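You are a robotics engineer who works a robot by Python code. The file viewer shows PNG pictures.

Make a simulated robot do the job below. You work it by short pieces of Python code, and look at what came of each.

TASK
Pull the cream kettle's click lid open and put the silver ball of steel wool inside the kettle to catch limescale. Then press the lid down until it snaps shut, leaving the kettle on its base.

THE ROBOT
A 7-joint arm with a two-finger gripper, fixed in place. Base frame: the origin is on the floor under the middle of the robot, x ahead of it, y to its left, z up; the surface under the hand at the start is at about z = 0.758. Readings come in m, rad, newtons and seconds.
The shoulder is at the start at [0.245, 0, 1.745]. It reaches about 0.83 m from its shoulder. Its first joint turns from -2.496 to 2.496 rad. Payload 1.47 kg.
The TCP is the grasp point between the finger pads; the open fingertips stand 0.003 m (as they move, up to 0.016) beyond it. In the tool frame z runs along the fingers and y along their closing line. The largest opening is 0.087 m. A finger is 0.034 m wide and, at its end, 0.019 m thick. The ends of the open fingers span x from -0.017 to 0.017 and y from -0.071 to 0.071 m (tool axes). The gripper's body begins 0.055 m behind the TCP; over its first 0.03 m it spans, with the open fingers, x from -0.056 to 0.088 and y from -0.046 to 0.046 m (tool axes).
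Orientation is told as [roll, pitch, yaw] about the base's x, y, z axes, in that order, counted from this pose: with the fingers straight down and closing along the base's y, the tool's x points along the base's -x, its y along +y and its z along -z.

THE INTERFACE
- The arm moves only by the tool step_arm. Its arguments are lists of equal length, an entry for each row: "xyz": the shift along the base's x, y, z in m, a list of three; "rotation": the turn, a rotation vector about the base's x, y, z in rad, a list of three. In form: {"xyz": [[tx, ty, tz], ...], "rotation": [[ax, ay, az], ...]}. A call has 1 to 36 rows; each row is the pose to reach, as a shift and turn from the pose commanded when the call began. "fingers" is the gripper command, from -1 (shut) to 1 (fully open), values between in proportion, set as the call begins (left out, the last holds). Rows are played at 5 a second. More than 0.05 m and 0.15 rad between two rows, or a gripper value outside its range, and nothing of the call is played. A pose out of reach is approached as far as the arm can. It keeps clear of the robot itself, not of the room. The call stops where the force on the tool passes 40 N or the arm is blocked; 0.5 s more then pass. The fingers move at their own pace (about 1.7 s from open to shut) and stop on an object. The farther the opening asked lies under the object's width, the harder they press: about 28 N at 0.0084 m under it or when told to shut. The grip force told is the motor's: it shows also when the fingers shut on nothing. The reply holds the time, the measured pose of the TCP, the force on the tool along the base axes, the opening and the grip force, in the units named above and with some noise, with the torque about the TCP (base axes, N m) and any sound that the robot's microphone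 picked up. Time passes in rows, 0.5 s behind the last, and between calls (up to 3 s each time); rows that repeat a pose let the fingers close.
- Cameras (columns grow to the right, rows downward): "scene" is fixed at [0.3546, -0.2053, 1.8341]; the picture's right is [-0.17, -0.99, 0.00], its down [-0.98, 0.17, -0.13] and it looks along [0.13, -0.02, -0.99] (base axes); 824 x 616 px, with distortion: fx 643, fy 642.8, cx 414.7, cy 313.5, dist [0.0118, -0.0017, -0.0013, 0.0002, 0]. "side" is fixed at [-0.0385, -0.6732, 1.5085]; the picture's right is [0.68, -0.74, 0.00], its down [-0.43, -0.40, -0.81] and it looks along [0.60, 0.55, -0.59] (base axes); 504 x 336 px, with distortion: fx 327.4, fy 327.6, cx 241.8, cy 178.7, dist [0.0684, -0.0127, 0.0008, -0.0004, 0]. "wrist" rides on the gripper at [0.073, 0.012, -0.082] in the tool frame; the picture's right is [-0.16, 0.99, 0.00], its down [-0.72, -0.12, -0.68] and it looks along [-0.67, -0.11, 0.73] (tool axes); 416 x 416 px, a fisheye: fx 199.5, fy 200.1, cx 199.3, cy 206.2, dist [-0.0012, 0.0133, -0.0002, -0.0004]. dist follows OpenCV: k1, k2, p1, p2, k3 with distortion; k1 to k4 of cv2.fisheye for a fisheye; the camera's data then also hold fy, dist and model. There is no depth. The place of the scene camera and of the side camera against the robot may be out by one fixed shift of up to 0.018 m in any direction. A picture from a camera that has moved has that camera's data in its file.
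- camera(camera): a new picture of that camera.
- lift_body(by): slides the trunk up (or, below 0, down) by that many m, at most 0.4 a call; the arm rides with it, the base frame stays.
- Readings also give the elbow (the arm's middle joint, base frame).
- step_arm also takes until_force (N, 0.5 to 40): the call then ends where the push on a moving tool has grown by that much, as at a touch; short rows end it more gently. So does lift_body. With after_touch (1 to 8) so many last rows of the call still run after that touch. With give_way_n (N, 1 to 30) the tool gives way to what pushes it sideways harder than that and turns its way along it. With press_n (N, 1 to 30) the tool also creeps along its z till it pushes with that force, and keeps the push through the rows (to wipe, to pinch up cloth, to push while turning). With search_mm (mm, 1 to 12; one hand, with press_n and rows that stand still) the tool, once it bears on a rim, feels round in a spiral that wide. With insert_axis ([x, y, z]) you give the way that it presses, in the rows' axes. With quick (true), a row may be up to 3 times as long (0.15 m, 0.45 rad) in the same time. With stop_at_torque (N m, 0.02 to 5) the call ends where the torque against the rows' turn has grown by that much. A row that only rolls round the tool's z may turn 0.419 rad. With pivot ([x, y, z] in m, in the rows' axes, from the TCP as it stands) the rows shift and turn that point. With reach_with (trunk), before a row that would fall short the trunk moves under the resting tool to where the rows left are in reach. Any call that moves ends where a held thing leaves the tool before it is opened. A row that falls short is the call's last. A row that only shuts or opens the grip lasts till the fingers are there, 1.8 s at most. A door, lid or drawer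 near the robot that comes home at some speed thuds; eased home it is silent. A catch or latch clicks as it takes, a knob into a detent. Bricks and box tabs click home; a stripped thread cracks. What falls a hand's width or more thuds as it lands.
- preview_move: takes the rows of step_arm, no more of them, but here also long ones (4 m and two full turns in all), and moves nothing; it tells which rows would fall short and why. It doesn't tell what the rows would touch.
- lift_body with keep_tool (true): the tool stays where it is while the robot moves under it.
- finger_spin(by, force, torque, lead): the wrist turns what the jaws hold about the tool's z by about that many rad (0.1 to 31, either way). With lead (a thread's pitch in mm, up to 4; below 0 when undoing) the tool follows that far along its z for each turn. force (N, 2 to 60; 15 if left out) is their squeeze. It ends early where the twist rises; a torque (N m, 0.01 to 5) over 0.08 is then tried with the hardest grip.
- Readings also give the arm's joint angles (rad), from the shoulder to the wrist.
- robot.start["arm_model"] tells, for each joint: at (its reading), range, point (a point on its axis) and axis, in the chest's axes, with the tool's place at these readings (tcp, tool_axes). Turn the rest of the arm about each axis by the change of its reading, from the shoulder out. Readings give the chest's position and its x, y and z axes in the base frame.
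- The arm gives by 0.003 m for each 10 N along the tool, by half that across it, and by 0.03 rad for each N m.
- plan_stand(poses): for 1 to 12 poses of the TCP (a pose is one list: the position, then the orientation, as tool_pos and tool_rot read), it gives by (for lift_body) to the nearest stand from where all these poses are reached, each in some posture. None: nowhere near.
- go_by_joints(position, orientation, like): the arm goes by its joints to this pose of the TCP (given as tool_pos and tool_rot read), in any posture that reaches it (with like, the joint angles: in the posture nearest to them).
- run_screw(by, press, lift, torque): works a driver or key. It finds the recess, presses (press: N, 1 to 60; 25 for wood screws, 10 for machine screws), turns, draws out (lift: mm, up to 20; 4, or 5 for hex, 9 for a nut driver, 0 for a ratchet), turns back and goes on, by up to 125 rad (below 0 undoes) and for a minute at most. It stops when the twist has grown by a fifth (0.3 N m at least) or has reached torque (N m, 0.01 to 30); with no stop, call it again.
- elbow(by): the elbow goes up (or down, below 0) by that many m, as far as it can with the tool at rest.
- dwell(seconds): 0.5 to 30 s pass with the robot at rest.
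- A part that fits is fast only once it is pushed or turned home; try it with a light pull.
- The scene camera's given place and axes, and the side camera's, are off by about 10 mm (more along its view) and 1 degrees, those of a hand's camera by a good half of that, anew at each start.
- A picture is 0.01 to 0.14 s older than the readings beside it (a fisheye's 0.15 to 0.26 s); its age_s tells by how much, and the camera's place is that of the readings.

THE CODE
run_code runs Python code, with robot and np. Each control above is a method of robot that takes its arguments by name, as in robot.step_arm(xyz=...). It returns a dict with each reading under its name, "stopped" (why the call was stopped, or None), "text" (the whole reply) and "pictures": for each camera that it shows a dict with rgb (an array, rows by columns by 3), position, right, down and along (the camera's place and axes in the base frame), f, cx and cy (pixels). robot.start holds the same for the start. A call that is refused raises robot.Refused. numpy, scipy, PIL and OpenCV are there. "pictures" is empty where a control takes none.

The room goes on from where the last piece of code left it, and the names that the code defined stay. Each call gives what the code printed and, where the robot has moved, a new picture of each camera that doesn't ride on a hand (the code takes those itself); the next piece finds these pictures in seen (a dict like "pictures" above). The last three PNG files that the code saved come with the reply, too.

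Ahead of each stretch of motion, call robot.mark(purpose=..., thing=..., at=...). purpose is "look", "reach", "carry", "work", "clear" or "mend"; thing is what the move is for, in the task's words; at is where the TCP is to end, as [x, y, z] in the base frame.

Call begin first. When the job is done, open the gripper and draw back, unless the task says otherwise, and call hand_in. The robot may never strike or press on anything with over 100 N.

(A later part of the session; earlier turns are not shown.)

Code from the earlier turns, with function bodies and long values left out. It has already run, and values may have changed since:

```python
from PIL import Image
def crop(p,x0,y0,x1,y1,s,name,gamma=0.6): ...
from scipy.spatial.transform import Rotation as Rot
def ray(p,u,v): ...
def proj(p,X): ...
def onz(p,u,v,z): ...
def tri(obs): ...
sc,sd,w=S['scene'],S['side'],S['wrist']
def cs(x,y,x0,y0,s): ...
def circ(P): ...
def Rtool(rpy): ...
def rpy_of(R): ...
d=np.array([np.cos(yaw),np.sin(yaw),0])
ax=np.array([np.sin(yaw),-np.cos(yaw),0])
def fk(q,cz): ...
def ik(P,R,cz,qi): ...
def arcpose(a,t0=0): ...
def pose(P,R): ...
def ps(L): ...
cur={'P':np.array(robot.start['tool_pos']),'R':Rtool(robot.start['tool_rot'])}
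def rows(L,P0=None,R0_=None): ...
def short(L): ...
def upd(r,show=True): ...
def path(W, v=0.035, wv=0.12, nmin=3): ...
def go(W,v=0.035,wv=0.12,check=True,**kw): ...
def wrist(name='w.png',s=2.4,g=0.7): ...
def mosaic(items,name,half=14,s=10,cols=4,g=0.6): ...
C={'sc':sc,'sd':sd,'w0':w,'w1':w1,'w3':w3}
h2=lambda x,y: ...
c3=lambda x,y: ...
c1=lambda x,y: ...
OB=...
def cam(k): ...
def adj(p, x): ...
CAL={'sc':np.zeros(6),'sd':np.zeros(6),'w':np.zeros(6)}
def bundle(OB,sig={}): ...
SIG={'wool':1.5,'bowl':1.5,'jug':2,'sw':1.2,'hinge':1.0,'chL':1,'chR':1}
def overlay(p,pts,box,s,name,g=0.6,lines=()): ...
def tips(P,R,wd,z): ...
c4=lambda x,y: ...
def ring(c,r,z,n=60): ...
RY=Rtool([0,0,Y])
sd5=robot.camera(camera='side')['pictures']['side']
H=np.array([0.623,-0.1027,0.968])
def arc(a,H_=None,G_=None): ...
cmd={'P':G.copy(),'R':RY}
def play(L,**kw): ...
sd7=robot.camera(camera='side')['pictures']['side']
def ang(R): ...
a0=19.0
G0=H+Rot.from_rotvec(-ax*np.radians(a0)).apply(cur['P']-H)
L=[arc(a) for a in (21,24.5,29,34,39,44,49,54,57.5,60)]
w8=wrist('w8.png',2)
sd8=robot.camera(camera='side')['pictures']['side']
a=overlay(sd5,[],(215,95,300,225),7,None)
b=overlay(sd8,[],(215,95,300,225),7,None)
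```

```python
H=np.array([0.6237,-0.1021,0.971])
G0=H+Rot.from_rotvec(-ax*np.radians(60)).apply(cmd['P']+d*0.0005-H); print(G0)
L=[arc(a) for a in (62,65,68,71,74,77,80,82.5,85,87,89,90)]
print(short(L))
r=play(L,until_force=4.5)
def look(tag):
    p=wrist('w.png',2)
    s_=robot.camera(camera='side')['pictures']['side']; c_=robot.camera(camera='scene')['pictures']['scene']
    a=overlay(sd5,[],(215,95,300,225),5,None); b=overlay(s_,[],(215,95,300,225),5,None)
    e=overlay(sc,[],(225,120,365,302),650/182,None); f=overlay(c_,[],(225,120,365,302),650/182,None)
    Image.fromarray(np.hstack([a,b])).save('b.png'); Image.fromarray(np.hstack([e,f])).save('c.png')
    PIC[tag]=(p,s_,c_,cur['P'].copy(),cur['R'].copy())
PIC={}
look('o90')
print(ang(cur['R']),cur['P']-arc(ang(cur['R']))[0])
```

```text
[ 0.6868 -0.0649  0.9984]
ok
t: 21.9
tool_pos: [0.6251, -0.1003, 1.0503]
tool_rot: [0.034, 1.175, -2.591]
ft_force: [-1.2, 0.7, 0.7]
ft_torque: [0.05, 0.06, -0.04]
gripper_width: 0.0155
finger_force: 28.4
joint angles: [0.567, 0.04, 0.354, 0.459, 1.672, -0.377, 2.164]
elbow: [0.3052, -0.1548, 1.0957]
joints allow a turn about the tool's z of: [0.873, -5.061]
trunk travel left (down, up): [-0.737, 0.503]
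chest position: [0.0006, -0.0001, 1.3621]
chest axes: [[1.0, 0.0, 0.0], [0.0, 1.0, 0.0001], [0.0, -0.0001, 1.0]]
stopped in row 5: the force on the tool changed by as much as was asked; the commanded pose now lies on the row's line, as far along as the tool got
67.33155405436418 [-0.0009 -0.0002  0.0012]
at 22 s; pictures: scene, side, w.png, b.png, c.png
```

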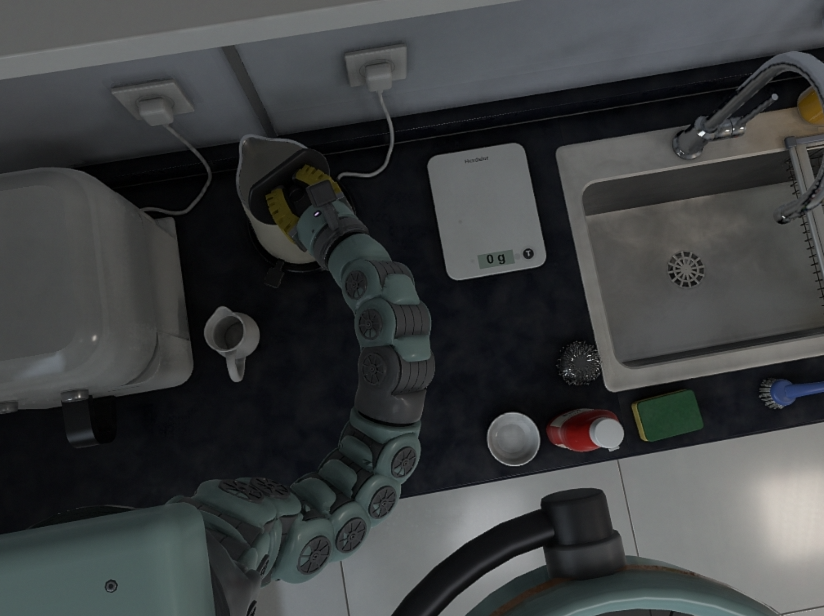

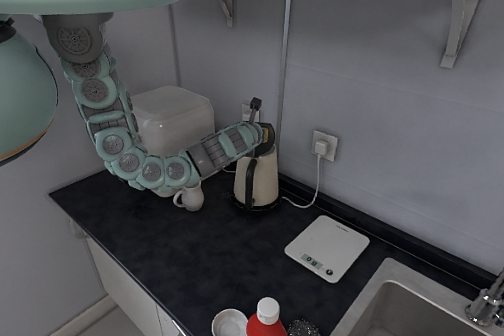

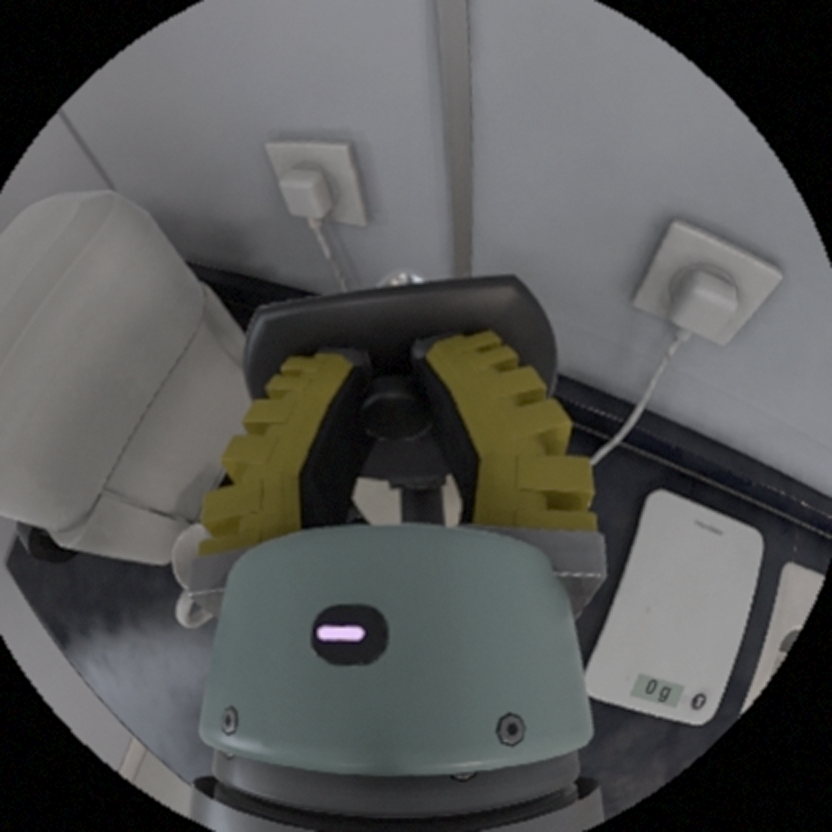

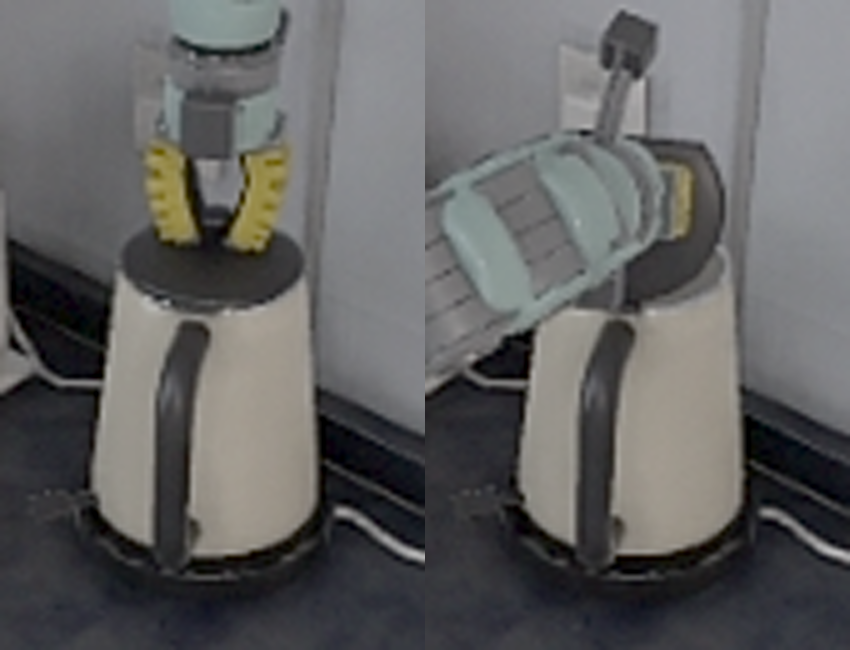

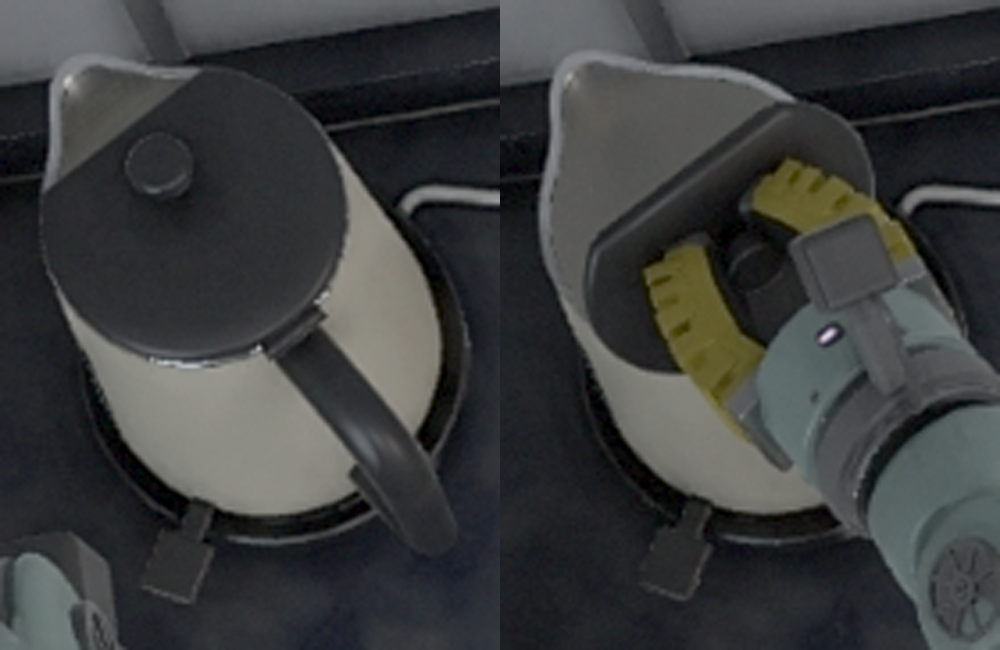

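```python
a0=ang(cur['R']); cmd['P'],cmd['R']=cur['P'].copy(),arc(a0)[1]
G0=H+Rot.from_rotvec(-ax*np.radians(a0)).apply(cur['P']-H); print(G0)
L=[arc(a) for a in (69,72,75,78,81,83,85,86,86,86)]
r=play(L,until_force=7)
look('o90')
print(ang(cur['R']),cur['P']-arc(ang(cur['R']))[0])
```

```text
[ 0.6873 -0.0644  0.9996]
t: 24.1
tool_pos: [0.6047, -0.113, 1.0489]
tool_rot: [0.136, 1.486, -2.49]
ft_force: [-0.2, 1.6, 3.7]
mean force: [-0.3, 0.28, 3.28]
ft_torque: [-0.23, 0.62, 0.02]
gripper_width: 0.0148
finger_force: 29.0
joint angles: [0.782, 0.028, 0.187, 0.4, 1.824, -0.433, 1.695]
elbow: [0.2869, -0.1232, 1.054]
joints allow a turn about the tool's z of: [1.396, -4.538]
trunk travel left (down, up): [-0.737, 0.503]
chest position: [0.0007, -0.0001, 1.3621]
chest axes: [[1.0, 0.0, 0.0003], [0.0, 1.0, 0.0], [-0.0003, 0.0, 1.0]]
85.18225864647137 [ 0.0007 -0.0005  0.0018]
at 24 s; pictures: scene, side, w.png, b.png, c.png
```

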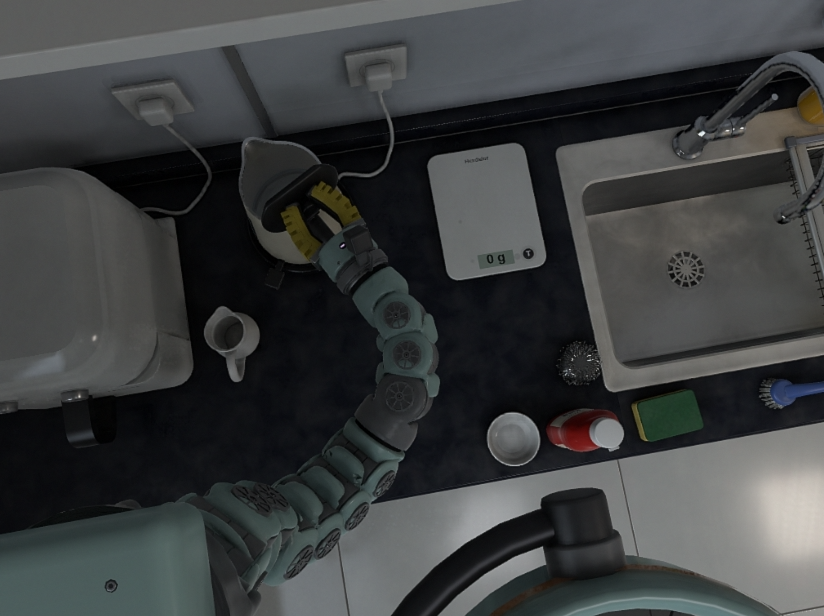

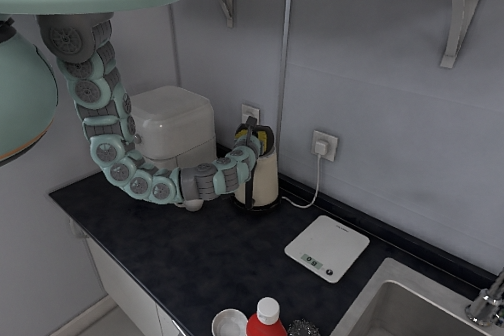

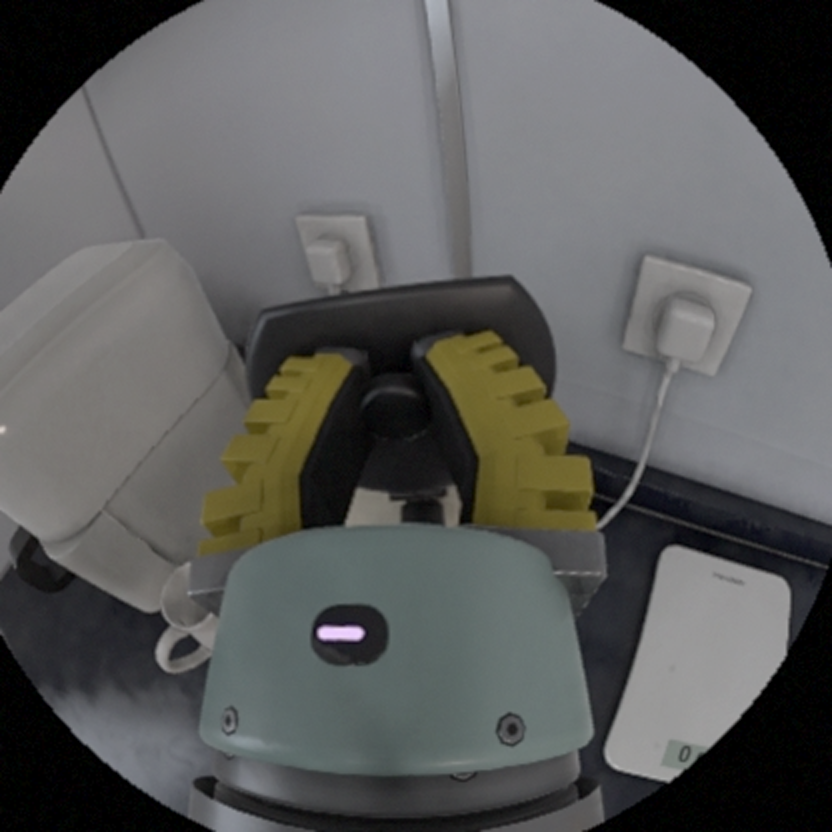

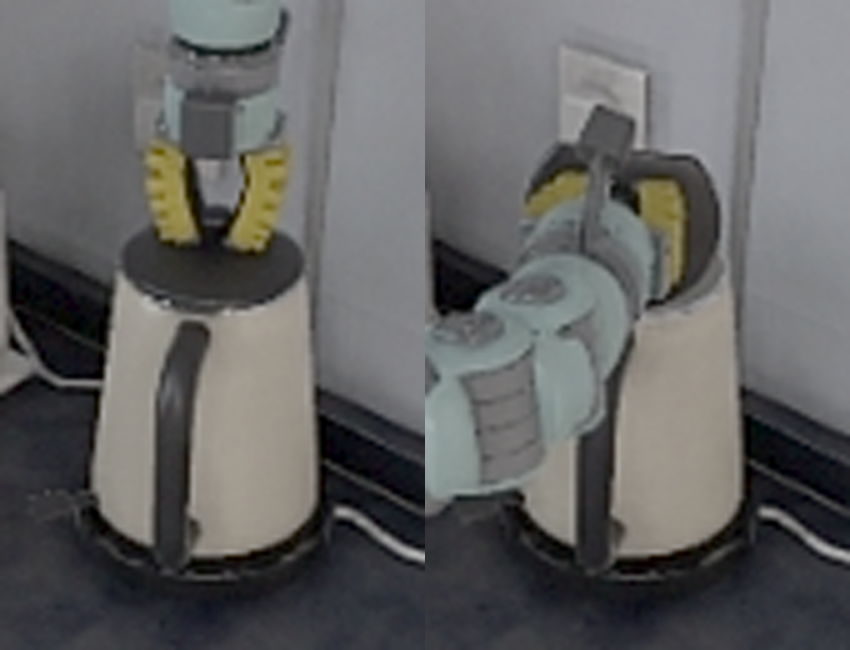

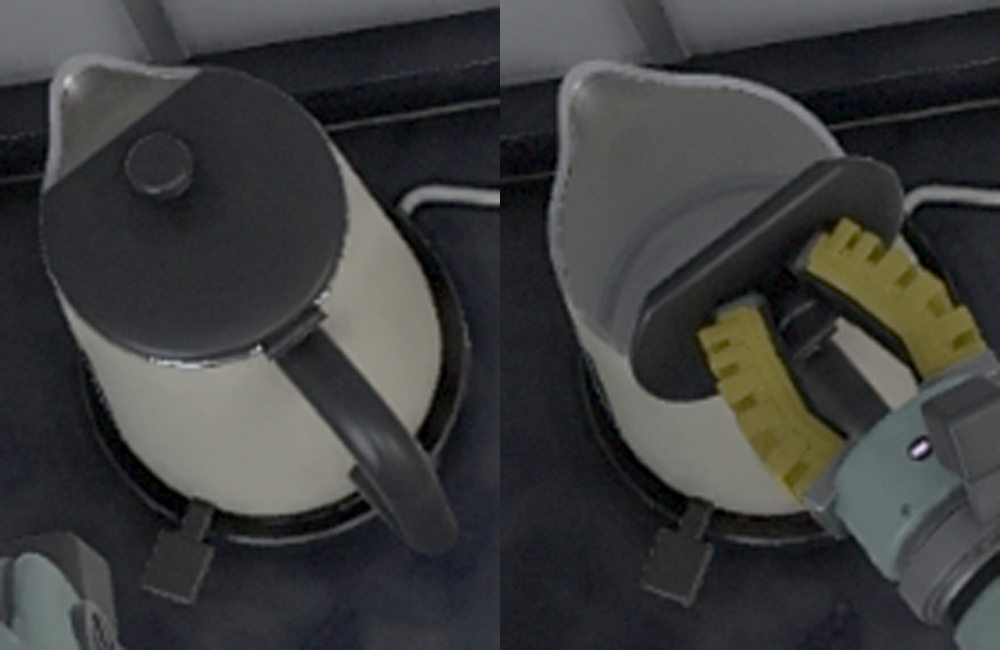

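```python
robot.mark(purpose='work',thing="kettle's click lid",at=arc(79.5)[0].tolist())
r=play([arc(a) for a in (84,81.5,80,79.5,79.5)])
look('o80')
robot.mark(purpose='clear',thing="kettle's click lid",at=arc(79.5)[0].tolist())
r=play([arc(79.5)]*2,fingers=0.0)
look('rel')
```

```text
t: 25.4
tool_pos: [0.6109, -0.1072, 1.0499]
tool_rot: [0.072, 1.39, -2.558]
ft_force: [3.2, 0.4, -1.1]
ft_torque: [0.08, -0.05, -0.01]
gripper_width: 0.0148
finger_force: 28.9
joint angles: [0.717, 0.026, 0.23, 0.424, 1.773, -0.408, 1.829]
elbow: [0.2886, -0.1325, 1.0611]
joints allow a turn about the tool's z of: [1.222, -4.712]
trunk travel left (down, up): [-0.737, 0.503]
chest position: [0.0008, 0.0, 1.3621]
chest axes: [[1.0, 0.0, 0.0003], [0.0, 1.0, 0.0001], [-0.0003, -0.0001, 1.0]]
t: 26.4
tool_pos: [0.6096, -0.1082, 1.0503]
tool_rot: [0.068, 1.392, -2.559]
ft_force: [0.4, -1.0, -0.1]
mean force: [0.93, 0.23, -0.38]
ft_torque: [0.0, -0.03, 0.01]
gripper_width: 0.0453
finger_force: 4.2
joint angles: [0.721, 0.026, 0.23, 0.424, 1.775, -0.41, 1.829]
elbow: [0.287, -0.133, 1.0619]
joints allow a turn about the tool's z of: [1.222, -4.712]
trunk travel left (down, up): [-0.737, 0.503]
chest position: [0.0006, -0.0001, 1.3622]
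chest axes: [[1.0, 0.0, 0.0], [0.0, 1.0, 0.0], [0.0, 0.0, 1.0]]
at 26 s; pictures: scene, side, w.png, b.png, c.png
```

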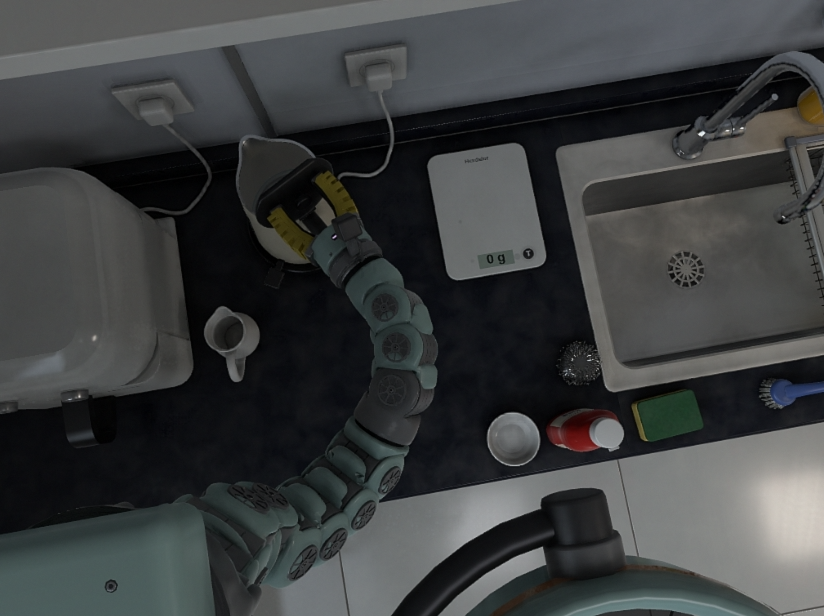

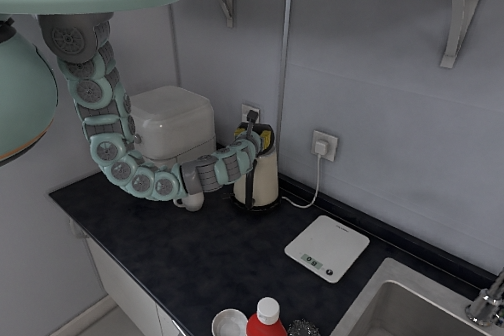

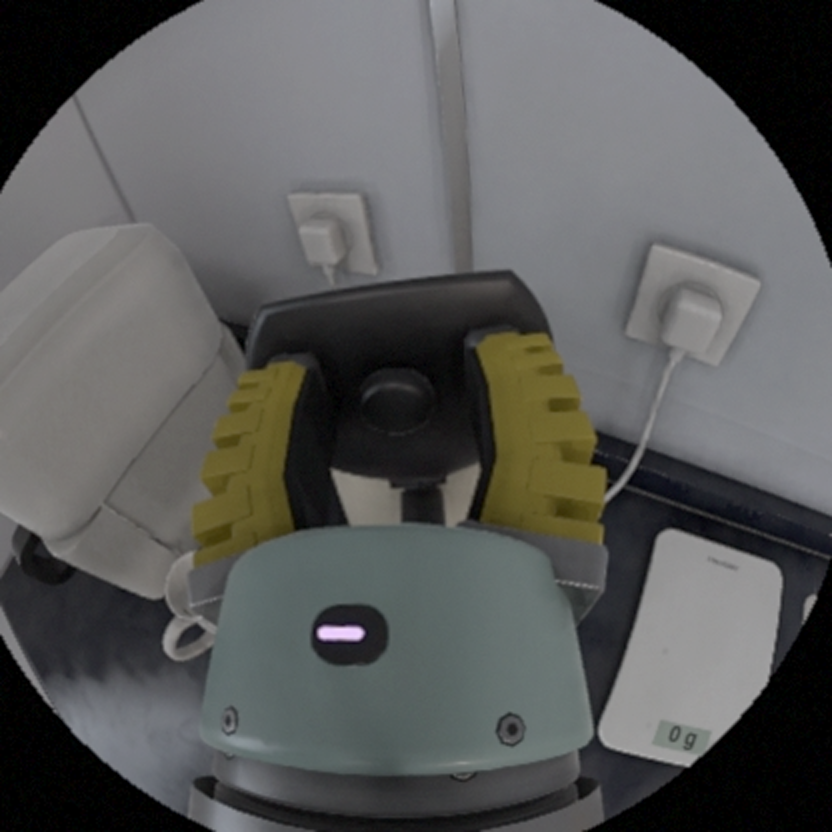

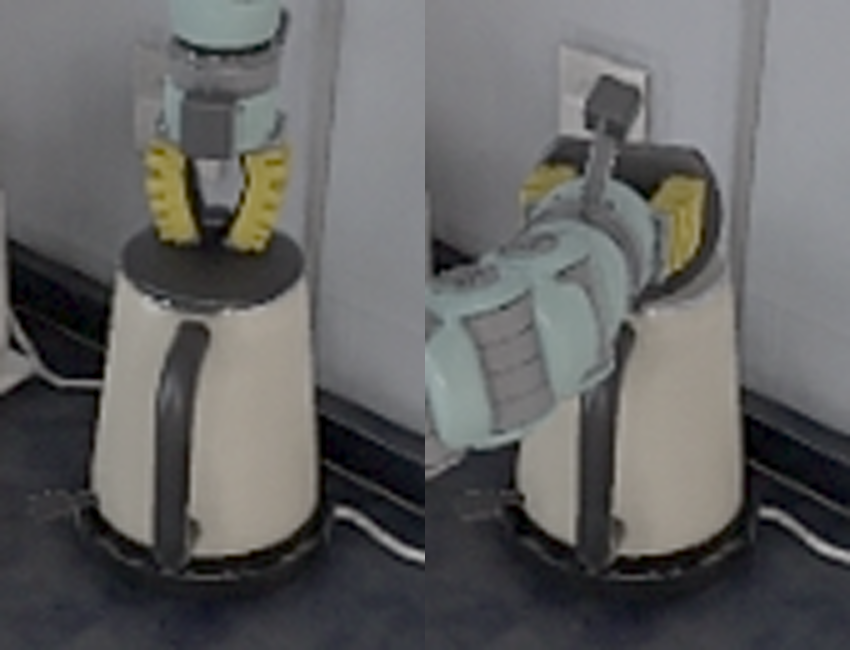

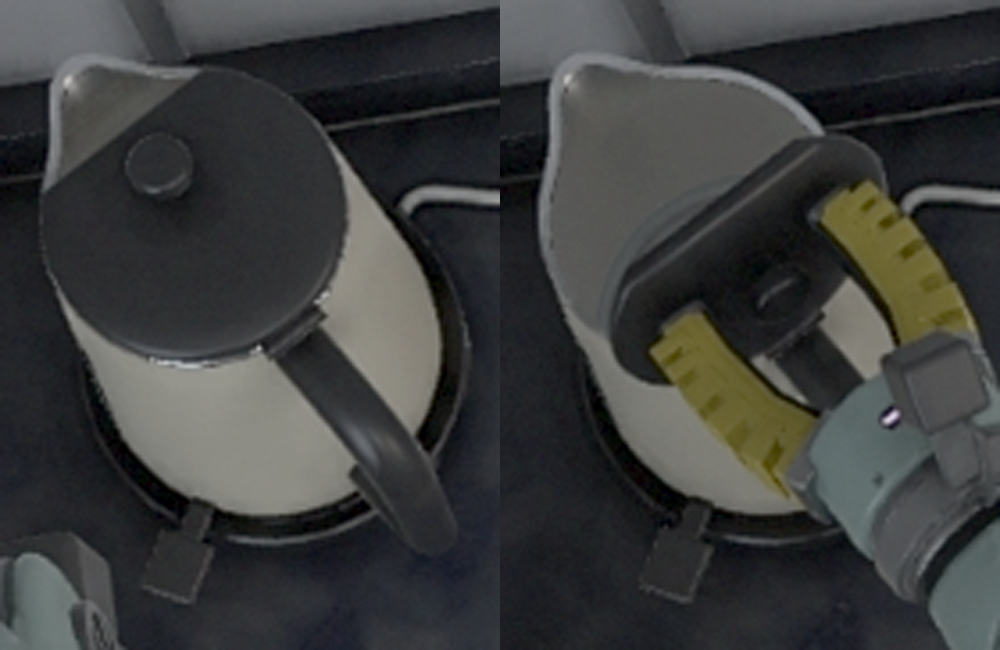

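```python
SC=adj(sc,CAL['sc']); SD=adj(sd,CAL['sd'])
cw=lambda x,y: cs(x,y,470,300,5)
cap=tri([(SC,*cw(697,664)),(SD,*cs(470,282,190,260,6))]); print('cap',cap)
for z in (0.758,0.775,0.79): print(z,'wool',onz(SC,*cw(547,318),z),'dia',np.linalg.norm(onz(SC,*cw(440,318),z)-onz(SC,*cw(655,318),z)),'top',onz(SC,*cw(560,315),z))
print('bottle',[onz(SC,*cw(*p),0.86).round(3) for p in [(455,660),(560,545),(560,758),(735,590)]])
print('rim',[onz(SC,*cw(*p),0.762).round(3) for p in [(585,10),(680,430)]])
print('wool top tri',tri([(SC,*cw(560,315)),(SD,*cs(683,452,190,260,6))]))
WO=np.array([0.363,-0.479,0.78])
rad=np.array([WO[0]-0.245,WO[1],0]); rad/=np.linalg.norm(rad); lax=np.array([rad[1],-rad[0],0])
def Rw(yawdeg,lean): return Rot.from_rotvec(lax*np.radians(lean)).as_matrix()@Rtool([0,0,np.radians(yawdeg)])
back=(cur['P']-cur['R'][:,2]*0.04,cur['R'])
for lean in (0,6,12):
    print(lean,Rw(-165,lean)[:,2])
    for z in (0.96,1.0,1.04,1.08,1.12):
        print('  ',z,short([back,(np.array([0.50,-0.30,1.06]),Rot.from_rotvec(ax*np.radians(35)).as_matrix()@RY),(np.array([WO[0],WO[1],z]),Rw(-165,lean))])[:140])
```

```text
cap (array([ 0.2635, -0.4503,  0.9586]), [0.001, 0.001])
0.758 wool [ 0.3633 -0.4834  0.758 ] dia 0.07114146397702888 top [ 0.3636 -0.4878  0.758 ]
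0.775 wool [ 0.363  -0.4788  0.775 ] dia 0.07000517689685087 top [ 0.3632 -0.4832  0.775 ]
0.79 wool [ 0.3627 -0.4748  0.79  ] dia 0.06900257064963501 top [ 0.3629 -0.4791  0.79  ]
bottle [array([ 0.267, -0.408,  0.86 ]), array([ 0.295, -0.446,  0.86 ]), array([ 0.234, -0.433,  0.86 ]), array([ 0.273, -0.494,  0.86 ])]
rim [array([ 0.462, -0.516,  0.762]), array([ 0.32 , -0.518,  0.762])]
wool top tri (array([ 0.363 , -0.4825,  0.7771]), [0.0002, 0.0002])
0 [ 0.  0. -1.]
   0.96 would fall short: row 3 (row 3: the arm can't take that pose from this posture; short by 0.014 m and 0.035 rad; the last pose is in reach wi
   1.0 ok
   1.04 ok
   1.08 ok
   1.12 would fall short: row 3 (row 3: joint 3, 6 at its end (1 is at the shoulder); short by 0.173 m and 0.489 rad; another posture of the arm rea
6 [ 0.025  -0.1015 -0.9945]
   0.96 ok
   1.0 ok
   1.04 ok
   1.08 ok
   1.12 would fall short: row 3 (row 3: joint 3, 6 at its end (1 is at the shoulder); short by 0.151 m and 0.454 rad; another posture of the arm rea
12 [ 0.0497 -0.2019 -0.9781]
   0.96 ok
   1.0 ok
   1.04 ok
   1.08 ok
   1.12 ok
at 26 s; pictures: scene, side
```

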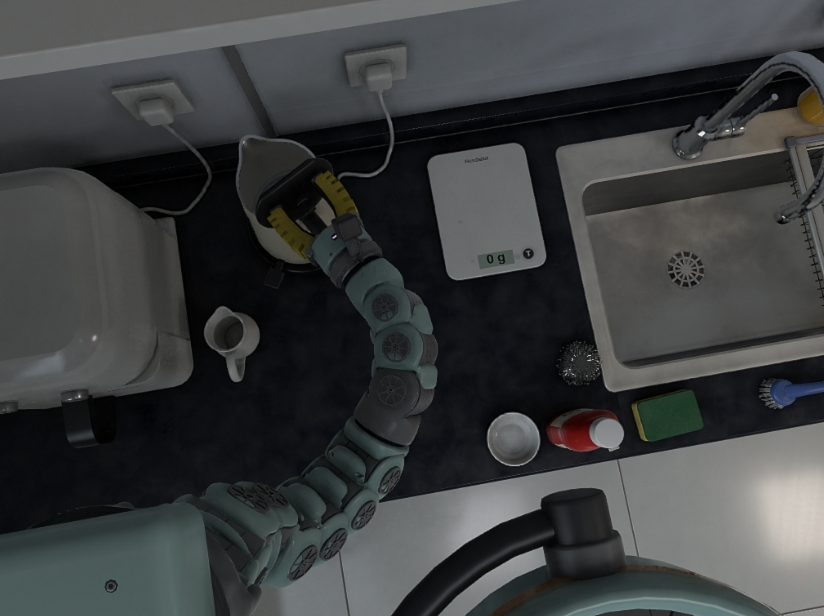

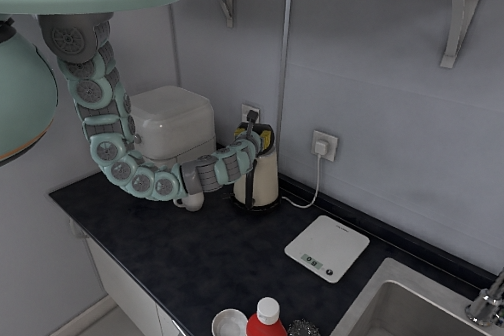

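```python
LIDP,LIDR=cur['P'].copy(),cur['R'].copy()
robot.mark(purpose='reach',thing="ball of steel wool",at=[0.363,-0.479,0.785])
RW=Rw(-165,0)
def gop(W,v=0.035,wv=0.12,**kw):
    L=path(W,v,wv); t=short(L)
    if t!='ok': raise RuntimeError(t)
    return play(L,**kw)
back=(cur['P']-cur['R'][:,2]*0.035+[0,0,0.003],cur['R'])
r=gop([back,(np.array([0.51,-0.29,1.06]),Rot.from_rotvec(ax*np.radians(35)).as_matrix()@Rtool([0,0,np.radians(-157)])),(np.array([0.365,-0.479,1.06]),RW)],v=0.035,wv=0.11,fingers=1.0)
w9=wrist('w.png',2)
```

```text
t: 31.1
tool_pos: [0.3673, -0.4789, 1.0601]
tool_rot: [0.011, 0.002, -2.868]
ft_force: [0.8, -0.3, -0.5]
ft_torque: [0.01, 0.01, -0.02]
gripper_width: 0.0867
finger_force: 0.1
joint angles: [0.883, 0.503, 0.297, 0.044, 0.04, -0.562, 1.398]
elbow: [0.3511, -0.3157, 1.2888]
joints allow a turn about the tool's z of: [1.571, -4.712]
trunk travel left (down, up): [-0.737, 0.503]
chest position: [0.0001, -0.0002, 1.3593]
chest axes: [[1.0, 0.0, 0.0], [0.0, 1.0, 0.0], [0.0, 0.0, 1.0]]
at 31 s; pictures: scene, side, w.png
```

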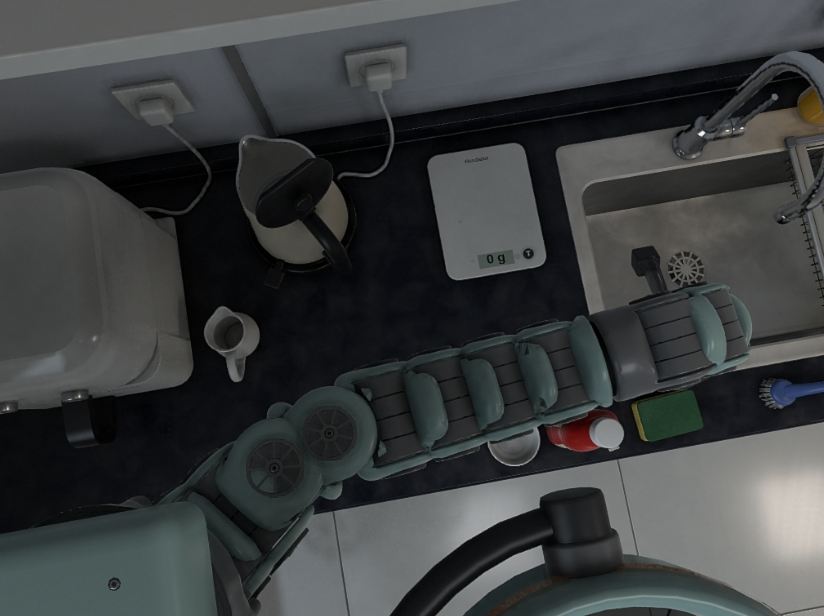

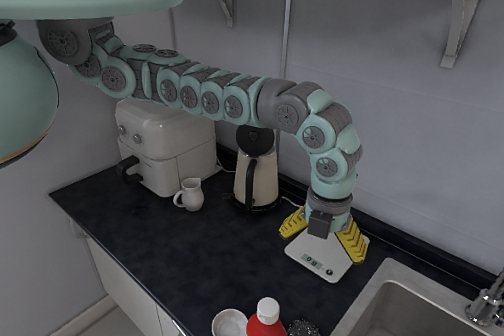

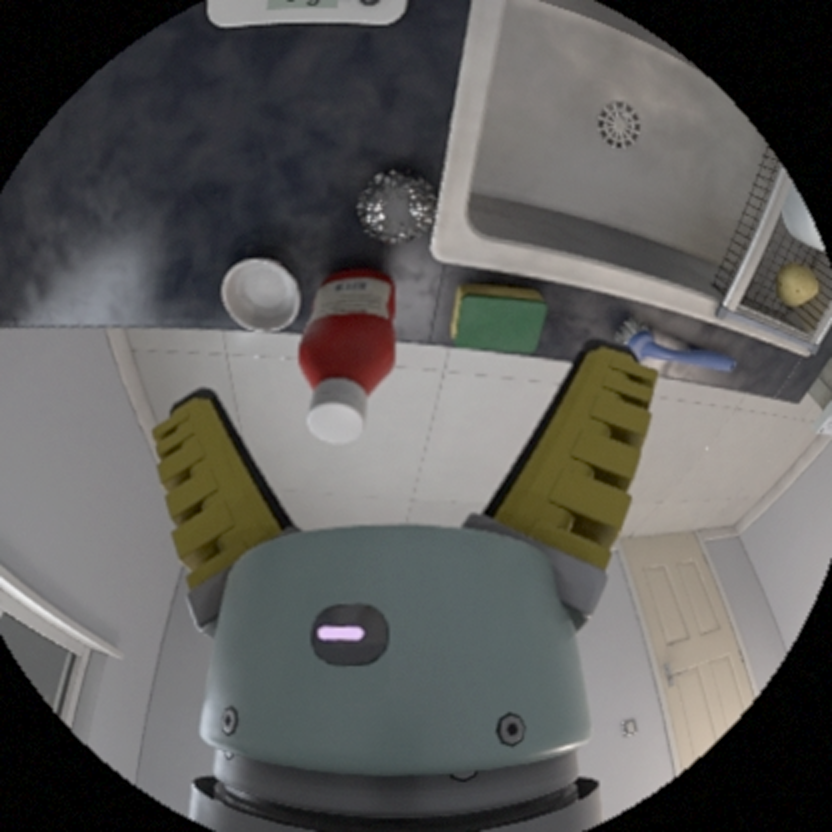

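```python
scO,sdO=seen['scene'],seen['side']
W9=adj(w9,CAL['w'])
print('wool',tri([(W9,*h2(397,206)),(SC,*cw(547,318))]),onz(W9,*h2(397,206),0.775))
print('cap',tri([(W9,*h2(335,422)),(SC,*cw(697,664)),(SD,*cs(470,282,190,260,6))]))
r=upd(robot.lift_body(by=-0.2,until_force=10)) if False else upd(robot.lift_body(by=-0.2))
cmd['P']=cmd['P']+[0,0,-0.2]
w10=wrist('w.png',2); W10=adj(w10,CAL['w'])
crop(w10,140,80,260,200,8,'a.png',0.6)
```

```text
wool (array([ 0.3618, -0.4799,  0.7761]), [0.0018, 0.0018]) [ 0.3603 -0.4813  0.775 ]
cap (array([ 0.2628, -0.4505,  0.9608]), [0.001, 0.0015, 0.0014])
t: 34.2
tool_pos: [0.3675, -0.4775, 0.8604]
tool_rot: [0.011, 0.002, -2.87]
ft_force: [-0.2, -0.2, -0.5]
ft_torque: [0.01, -0.02, 0.02]
gripper_width: 0.0867
finger_force: 0.0
joint angles: [0.881, 0.501, 0.297, 0.044, 0.042, -0.56, 1.398]
elbow: [0.3488, -0.3135, 1.0919]
trunk travel left (down, up): [-0.537, 0.703]
chest position: [-0.0003, -0.0007, 1.1607]
chest axes: [[1.0, 0.0, 0.0001], [0.0, 1.0, -0.0001], [-0.0001, 0.0001, 1.0]]
at 34 s; pictures: scene, side, w.png, a.png
```

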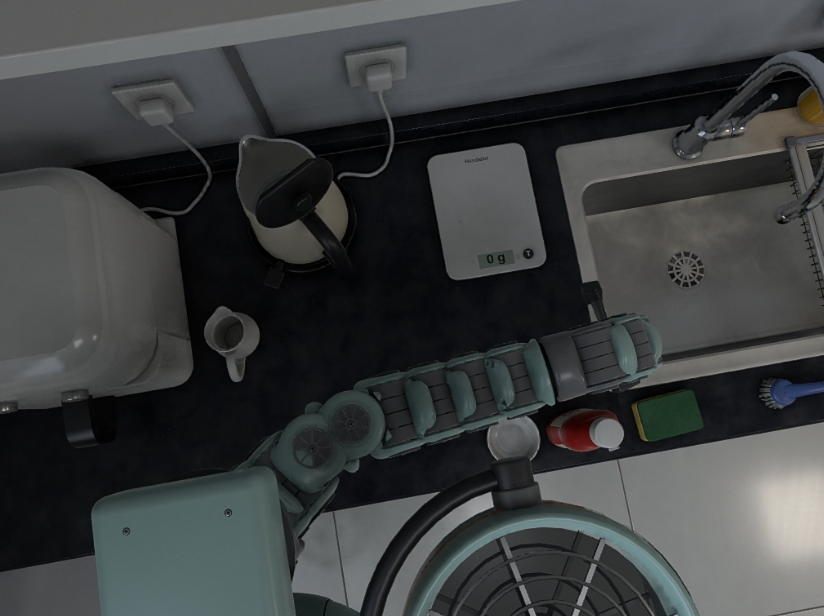

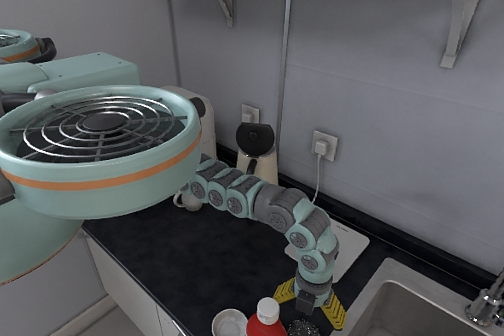

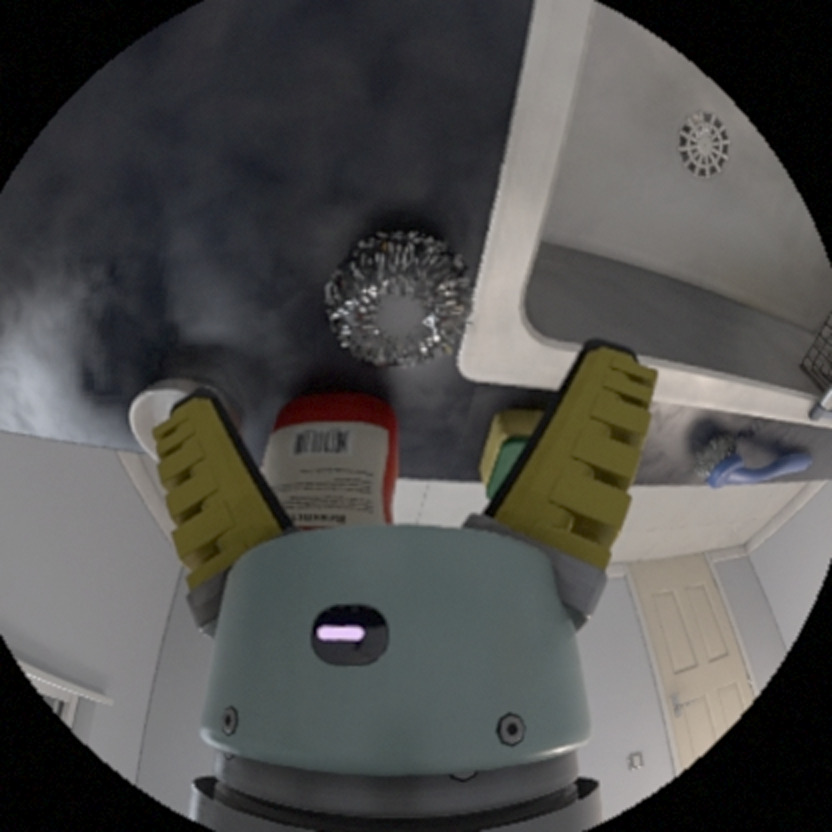

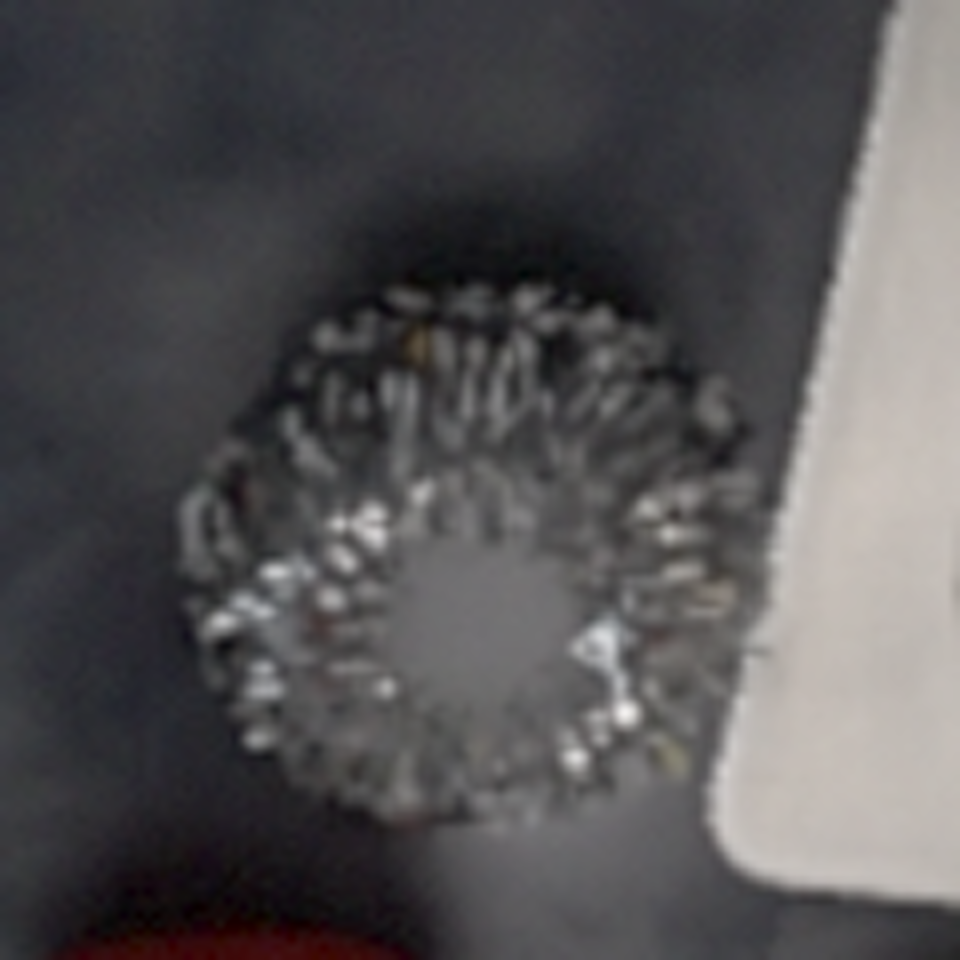

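```python
c10=lambda x,y: cs(x,y,140,80,8)
C['w9']=w9; C['w10']=w10
OB['wool']={'sc':cw(547,318),'w9':h2(397,206),'w10':c10(475,553),'w0':h2(112,215),'w1':h2(42,259)}
OB['wooltop']={'sc':cw(560,315),'w9':h2(398,211),'w10':c10(483,620),'sd':cs(683,452,190,260,6)}
OB['drain']['w9']=h2(619,124); OB['drain']['w10']=h2(704,144)
OB['rimc']={'sc':cw(690,449),'w9':h2(436,258),'w10':c10(730,866)}
OB['cap']={'w9':h2(335,422),'sc':cw(697,664),'sd':cs(470,282,190,260,6)}
OB['bowl']['w9']=h2(260,296)
SIG['wooltop']=1.0; SIG['rimc']=1.0
X=bundle(OB,SIG)
SC=adj(sc,CAL['sc']); SD=adj(sd,CAL['sd']); W10=adj(w10,CAL['w'])
z=X['wool'][2]; print('dia',np.linalg.norm(onz(W10,*c10(182,560),z)-onz(W10,*c10(765,520),z)))
```

```text
knob [ 0.6896 -0.0647  0.9977] sd [0.0012 0.0008 0.0011] {'sc': [-0.1, 0.5], 'sd': [-0.1, 0.8], 'w3': [-0.9, 0.3], 'w0': [0.6, 1.6], 'w4': [1.0, -0.3]}
hinge [ 0.6244 -0.1021  0.9717] sd [0.0011 0.0009 0.0011] {'sc': [-0.1, 0.3], 'sd': [0.2, 0.5], 'w3': [-0.4, 0.8], 'w0': [0.7, 0.0], 'w4': [0.5, -0.4], 'w8': [0.3, -0.2]}
chL [ 0.6956 -0.0152  0.9728] sd [0.0014 0.001  0.0018] {'sc': [-0.7, 0.3], 'w3': [0.7, -0.3], 'w4': [-0.2, 0.3]}
chR [ 0.7355 -0.0845  0.972 ] sd [0.0012 0.0012 0.0021] {'sc': [0.7, -0.5], 'w3': [-2.1, 0.4], 'w4': [0.8, -0.3]}
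btn [ 0.5557 -0.4356  0.7747] sd [0.0011 0.0013 0.0019] {'sc': [0.0, -0.4], 'sd': [-0.0, -0.1], 'w0': [-0.4, -0.4], 'w1': [0.0, 0.3], 'w3': [-0.6, 0.2], 'w4': [0.2, -0.8], 'w8': [-0.0, 0.5]}
logo [ 0.7324 -0.3795  0.7746] sd [0.0012 0.0015 0.0018] {'sc': [-0.5, -0.1], 'sd': [-0.1, 0.1], 'w3': [0.3, 0.0], 'w0': [-0.3, -0.6], 'w4': [0.9, -0.3], 'w8': [-0.2, 0.8]}
drain [ 0.5116 -0.7907  0.5606] sd [0.0019 0.0047 0.0065] {'sc': [0.3, -0.3], 'w0': [0.4, -0.5], 'w8': [0.0, 1.3], 'w9': [0.1, -0.2], 'w10': [-0.3, -0.3]}
wool [ 0.3608 -0.4816  0.7697] sd [0.0016 0.0015 0.0039] {'sc': [-0.6, -0.3], 'w9': [0.1, -0.2], 'w10': [0.3, 0.4], 'w0': [-0.1, -0.4], 'w1': [0.2, 0.0]}
bowl [ 0.26   -0.3494  0.7794] sd [0.0019 0.002  0.0044] {'sc': [-0.7, -0.2], 'w0': [-0.7, -0.6], 'w1': [-0.8, -0.5], 'w9': [0.3, -1.0]}
jug [0.5016 0.0616 0.8529] sd [0.0019 0.0019 0.0031] {'sc': [-0.3, -0.1], 'w0': [-0.4, 0.2], 'w1': [-1.3, 0.0], 'w3': [-0.7, 0.0], 'sd': [0.5, 1.5], 'w4': [-1.5, 0.3]}
sw [ 0.5846 -0.0126  0.7873] sd [0.0036 0.0019 0.0079] {'sc': [-0.5, -0.1], 'w0': [0.0, -0.4], 'w1': [-0.7, 0.1]}
sockTL [ 0.8141 -0.1927  1.0248] sd [0.0022 0.0012 0.0022] {'sc': [0.9, 0.7], 'sd': [1.3, -0.8], 'w8': [-0.8, -0.6]}
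hL [ 0.6174 -0.0902  0.9716] sd [0.001  0.0008 0.0009] {'w3': [-0.2, 0.7], 'w4': [0.9, -0.5], 'sc': [-0.5, 0.4], 'w8': [-0.1, -0.2]}
hR [ 0.6311 -0.1137  0.9714] sd [0.001  0.0009 0.0009] {'w3': [-0.9, 0.6], 'w4': [0.2, -0.4], 'sc': [0.1, -0.1], 'w8': [0.3, -0.1]}
sockTR [ 0.8145 -0.275   1.0243] sd [0.0018 0.0014 0.0018] {'sc': [-0.3, -0.2], 'sd': [-0.1, 0.5], 'w8': [0.2, 0.1]}
sLTL [0.8131 0.1173 1.0294] sd [0.0022 0.0021 0.0021] {'sc': [0.1, -0.3], 'sd': [-0.1, -0.3], 'w8': [-0.2, 0.4]}
sLTR [0.8146 0.0335 1.029 ] sd [0.0022 0.0016 0.002 ] {'sc': [0.2, -0.3], 'sd': [-0.4, -0.2], 'w8': [-0.2, 0.2]}
wooltop [ 0.3586 -0.4828  0.7817] sd [0.0014 0.0011 0.0032] {'sc': [-0.2, 1.0], 'w9': [0.2, -0.0], 'w10': [0.5, -0.2], 'sd': [-0.1, -0.8]}
rimc [ 0.3089 -0.5261  0.7599] sd [0.002  0.0016 0.0038] {'sc': [2.1, -0.0], 'w9': [-0.8, -0.5], 'w10': [-0.6, -0.2]}
cap [ 0.2604 -0.4504  0.959 ] sd [0.0017 0.0011 0.0022] {'w9': [0.3, 0.2], 'sc': [-0.2, -0.2], 'sd': [-0.2, 0.1]}
{'sc': array([-0.0103,  0.0123,  0.004 ,  0.0078,  0.0114,  0.0041]), 'sd': array([-0.0082,  0.0008,  0.0148,  0.011 ,  0.0009,  0.006 ]), 'w': array([ 0.002 , -0.0025, -0.0132, -0.0093,  0.0045, -0.004 ])}
dia 0.07347848023386139
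at 34 s; pictures: none, as the robot has not moved
```

```python
GW=np.array([0.3605,-0.4815,0.779])
robot.mark(purpose='reach',thing="ball of steel wool",at=GW.tolist())
cmd['P']=cur['P'].copy()
L=path([(GW+[0.001,0,0.035],RW),(GW,RW)],v=0.017)
print(short(L))
r=play(L)
print('err',cur['P']-GW)
w11=wrist('w1.png',2)
if r['stopped'] is None and abs(r['ft_force'][2])<3 and np.linalg.norm(cur['P']-GW)<0.004:
    r=play([(GW,RW)]*2,fingers=-1)
    w12=wrist('w2.png',2)
```

```text
would fall short: row 6, 7 (row 6: the arm can't take that pose from this posture; short by 0.005 m and 0.0 rad; the last pose is in reach with the trunk moved by -0.05 m; with reach_with the robot looks for a place from which the rows are in reach)
t: 36.3
tool_pos: [0.3572, -0.4779, 0.78]
tool_rot: [0.012, 0.0, -2.868]
ft_force: [0.2, 0.2, 0.1]
ft_torque: [0.0, -0.03, -0.03]
gripper_width: 0.0867
finger_force: 0.0
joint angles: [1.344, 0.443, -0.003, 0.04, -0.003, -0.49, 1.534]
elbow: [0.3219, -0.323, 1.0368]
joints allow a turn about the tool's z of: [1.396, -4.538]
trunk travel left (down, up): [-0.541, 0.699]
chest position: [-0.0005, 0.0001, 1.1654]
chest axes: [[1.0, 0.0, 0.0], [0.0, 1.0, 0.0], [0.0, 0.0, 1.0]]
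err [-0.0033  0.0036  0.001 ]
at 36 s; pictures: scene, side, w1.png
```

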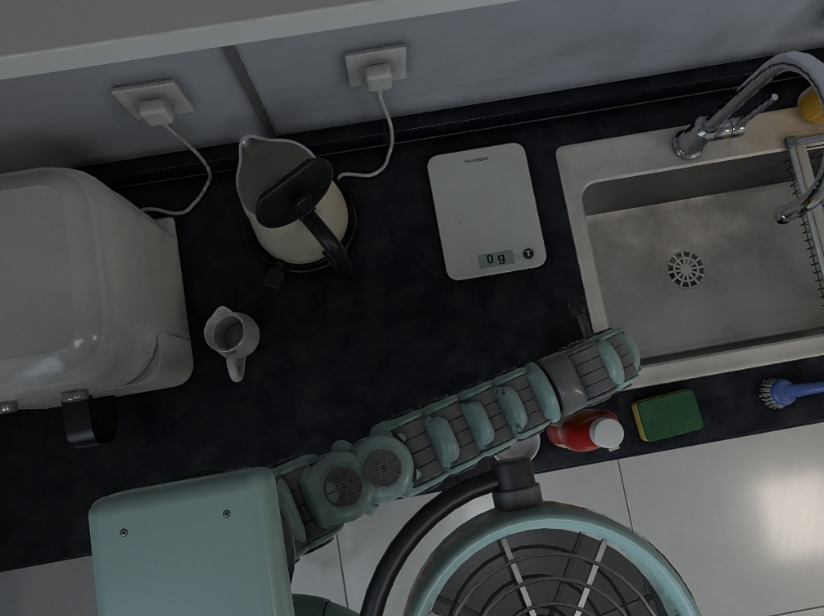

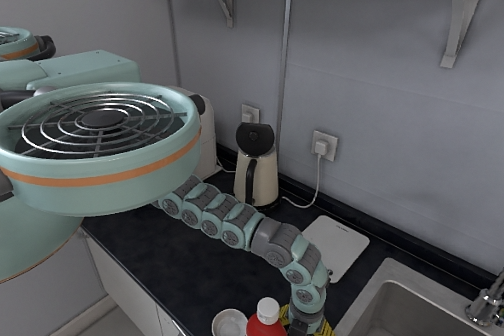

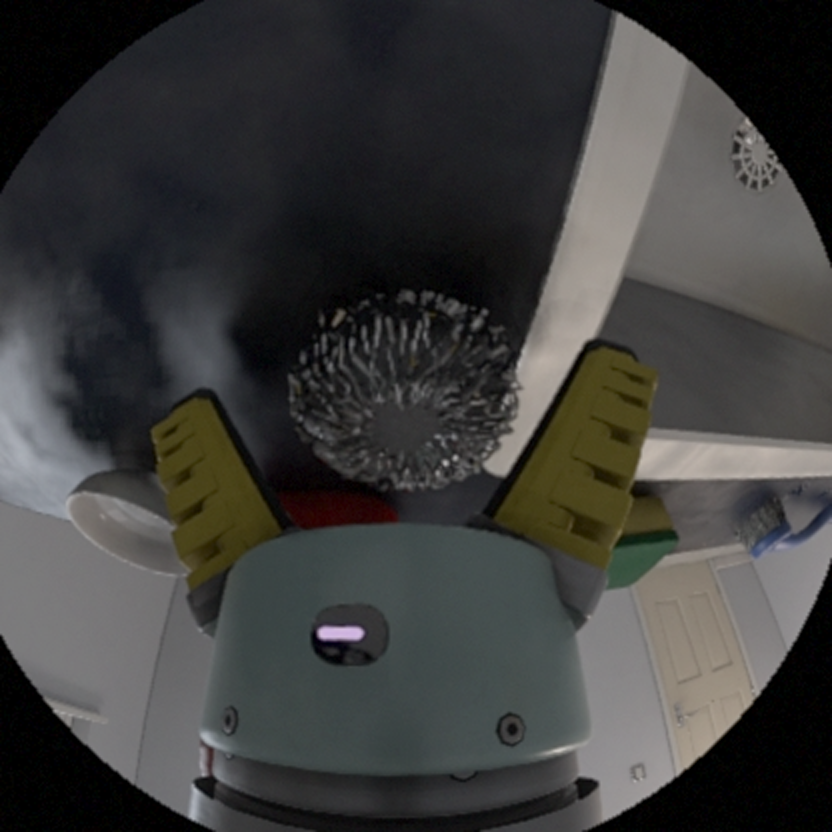

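```python
W11=adj(w11,CAL['w']); print('wool now',onz(W11,*h2(405,392),0.771),cur['P'])
r=upd(robot.step_arm(xyz=[[0,0,0]]*2,rotation=[[0,0,0]]*2,fingers=-1))
w12=wrist('w2.png',2)
```

```text
wool now [ 0.3599 -0.4826  0.771 ] [ 0.3572 -0.4779  0.78  ]
t: 38.7
tool_pos: [0.3569, -0.4781, 0.7804]
tool_rot: [0.017, -0.002, -2.868]
ft_force: [0.2, 0.3, 0.6]
mean force: [-0.28, 0.21, 1.17]
ft_torque: [-0.01, 0.06, 0.02]
gripper_width: 0.0453
finger_force: 25.0
joint angles: [1.347, 0.433, -0.005, 0.056, -0.005, -0.503, 1.534]
elbow: [0.3151, -0.323, 1.0322]
joints allow a turn about the tool's z of: [1.396, -4.538]
trunk travel left (down, up): [-0.541, 0.699]
chest position: [-0.0005, 0.0001, 1.165]
chest axes: [[1.0, 0.0, 0.0], [0.0, 1.0, 0.0001], [0.0, -0.0001, 1.0]]
at 39 s; pictures: scene, side, w2.png
```

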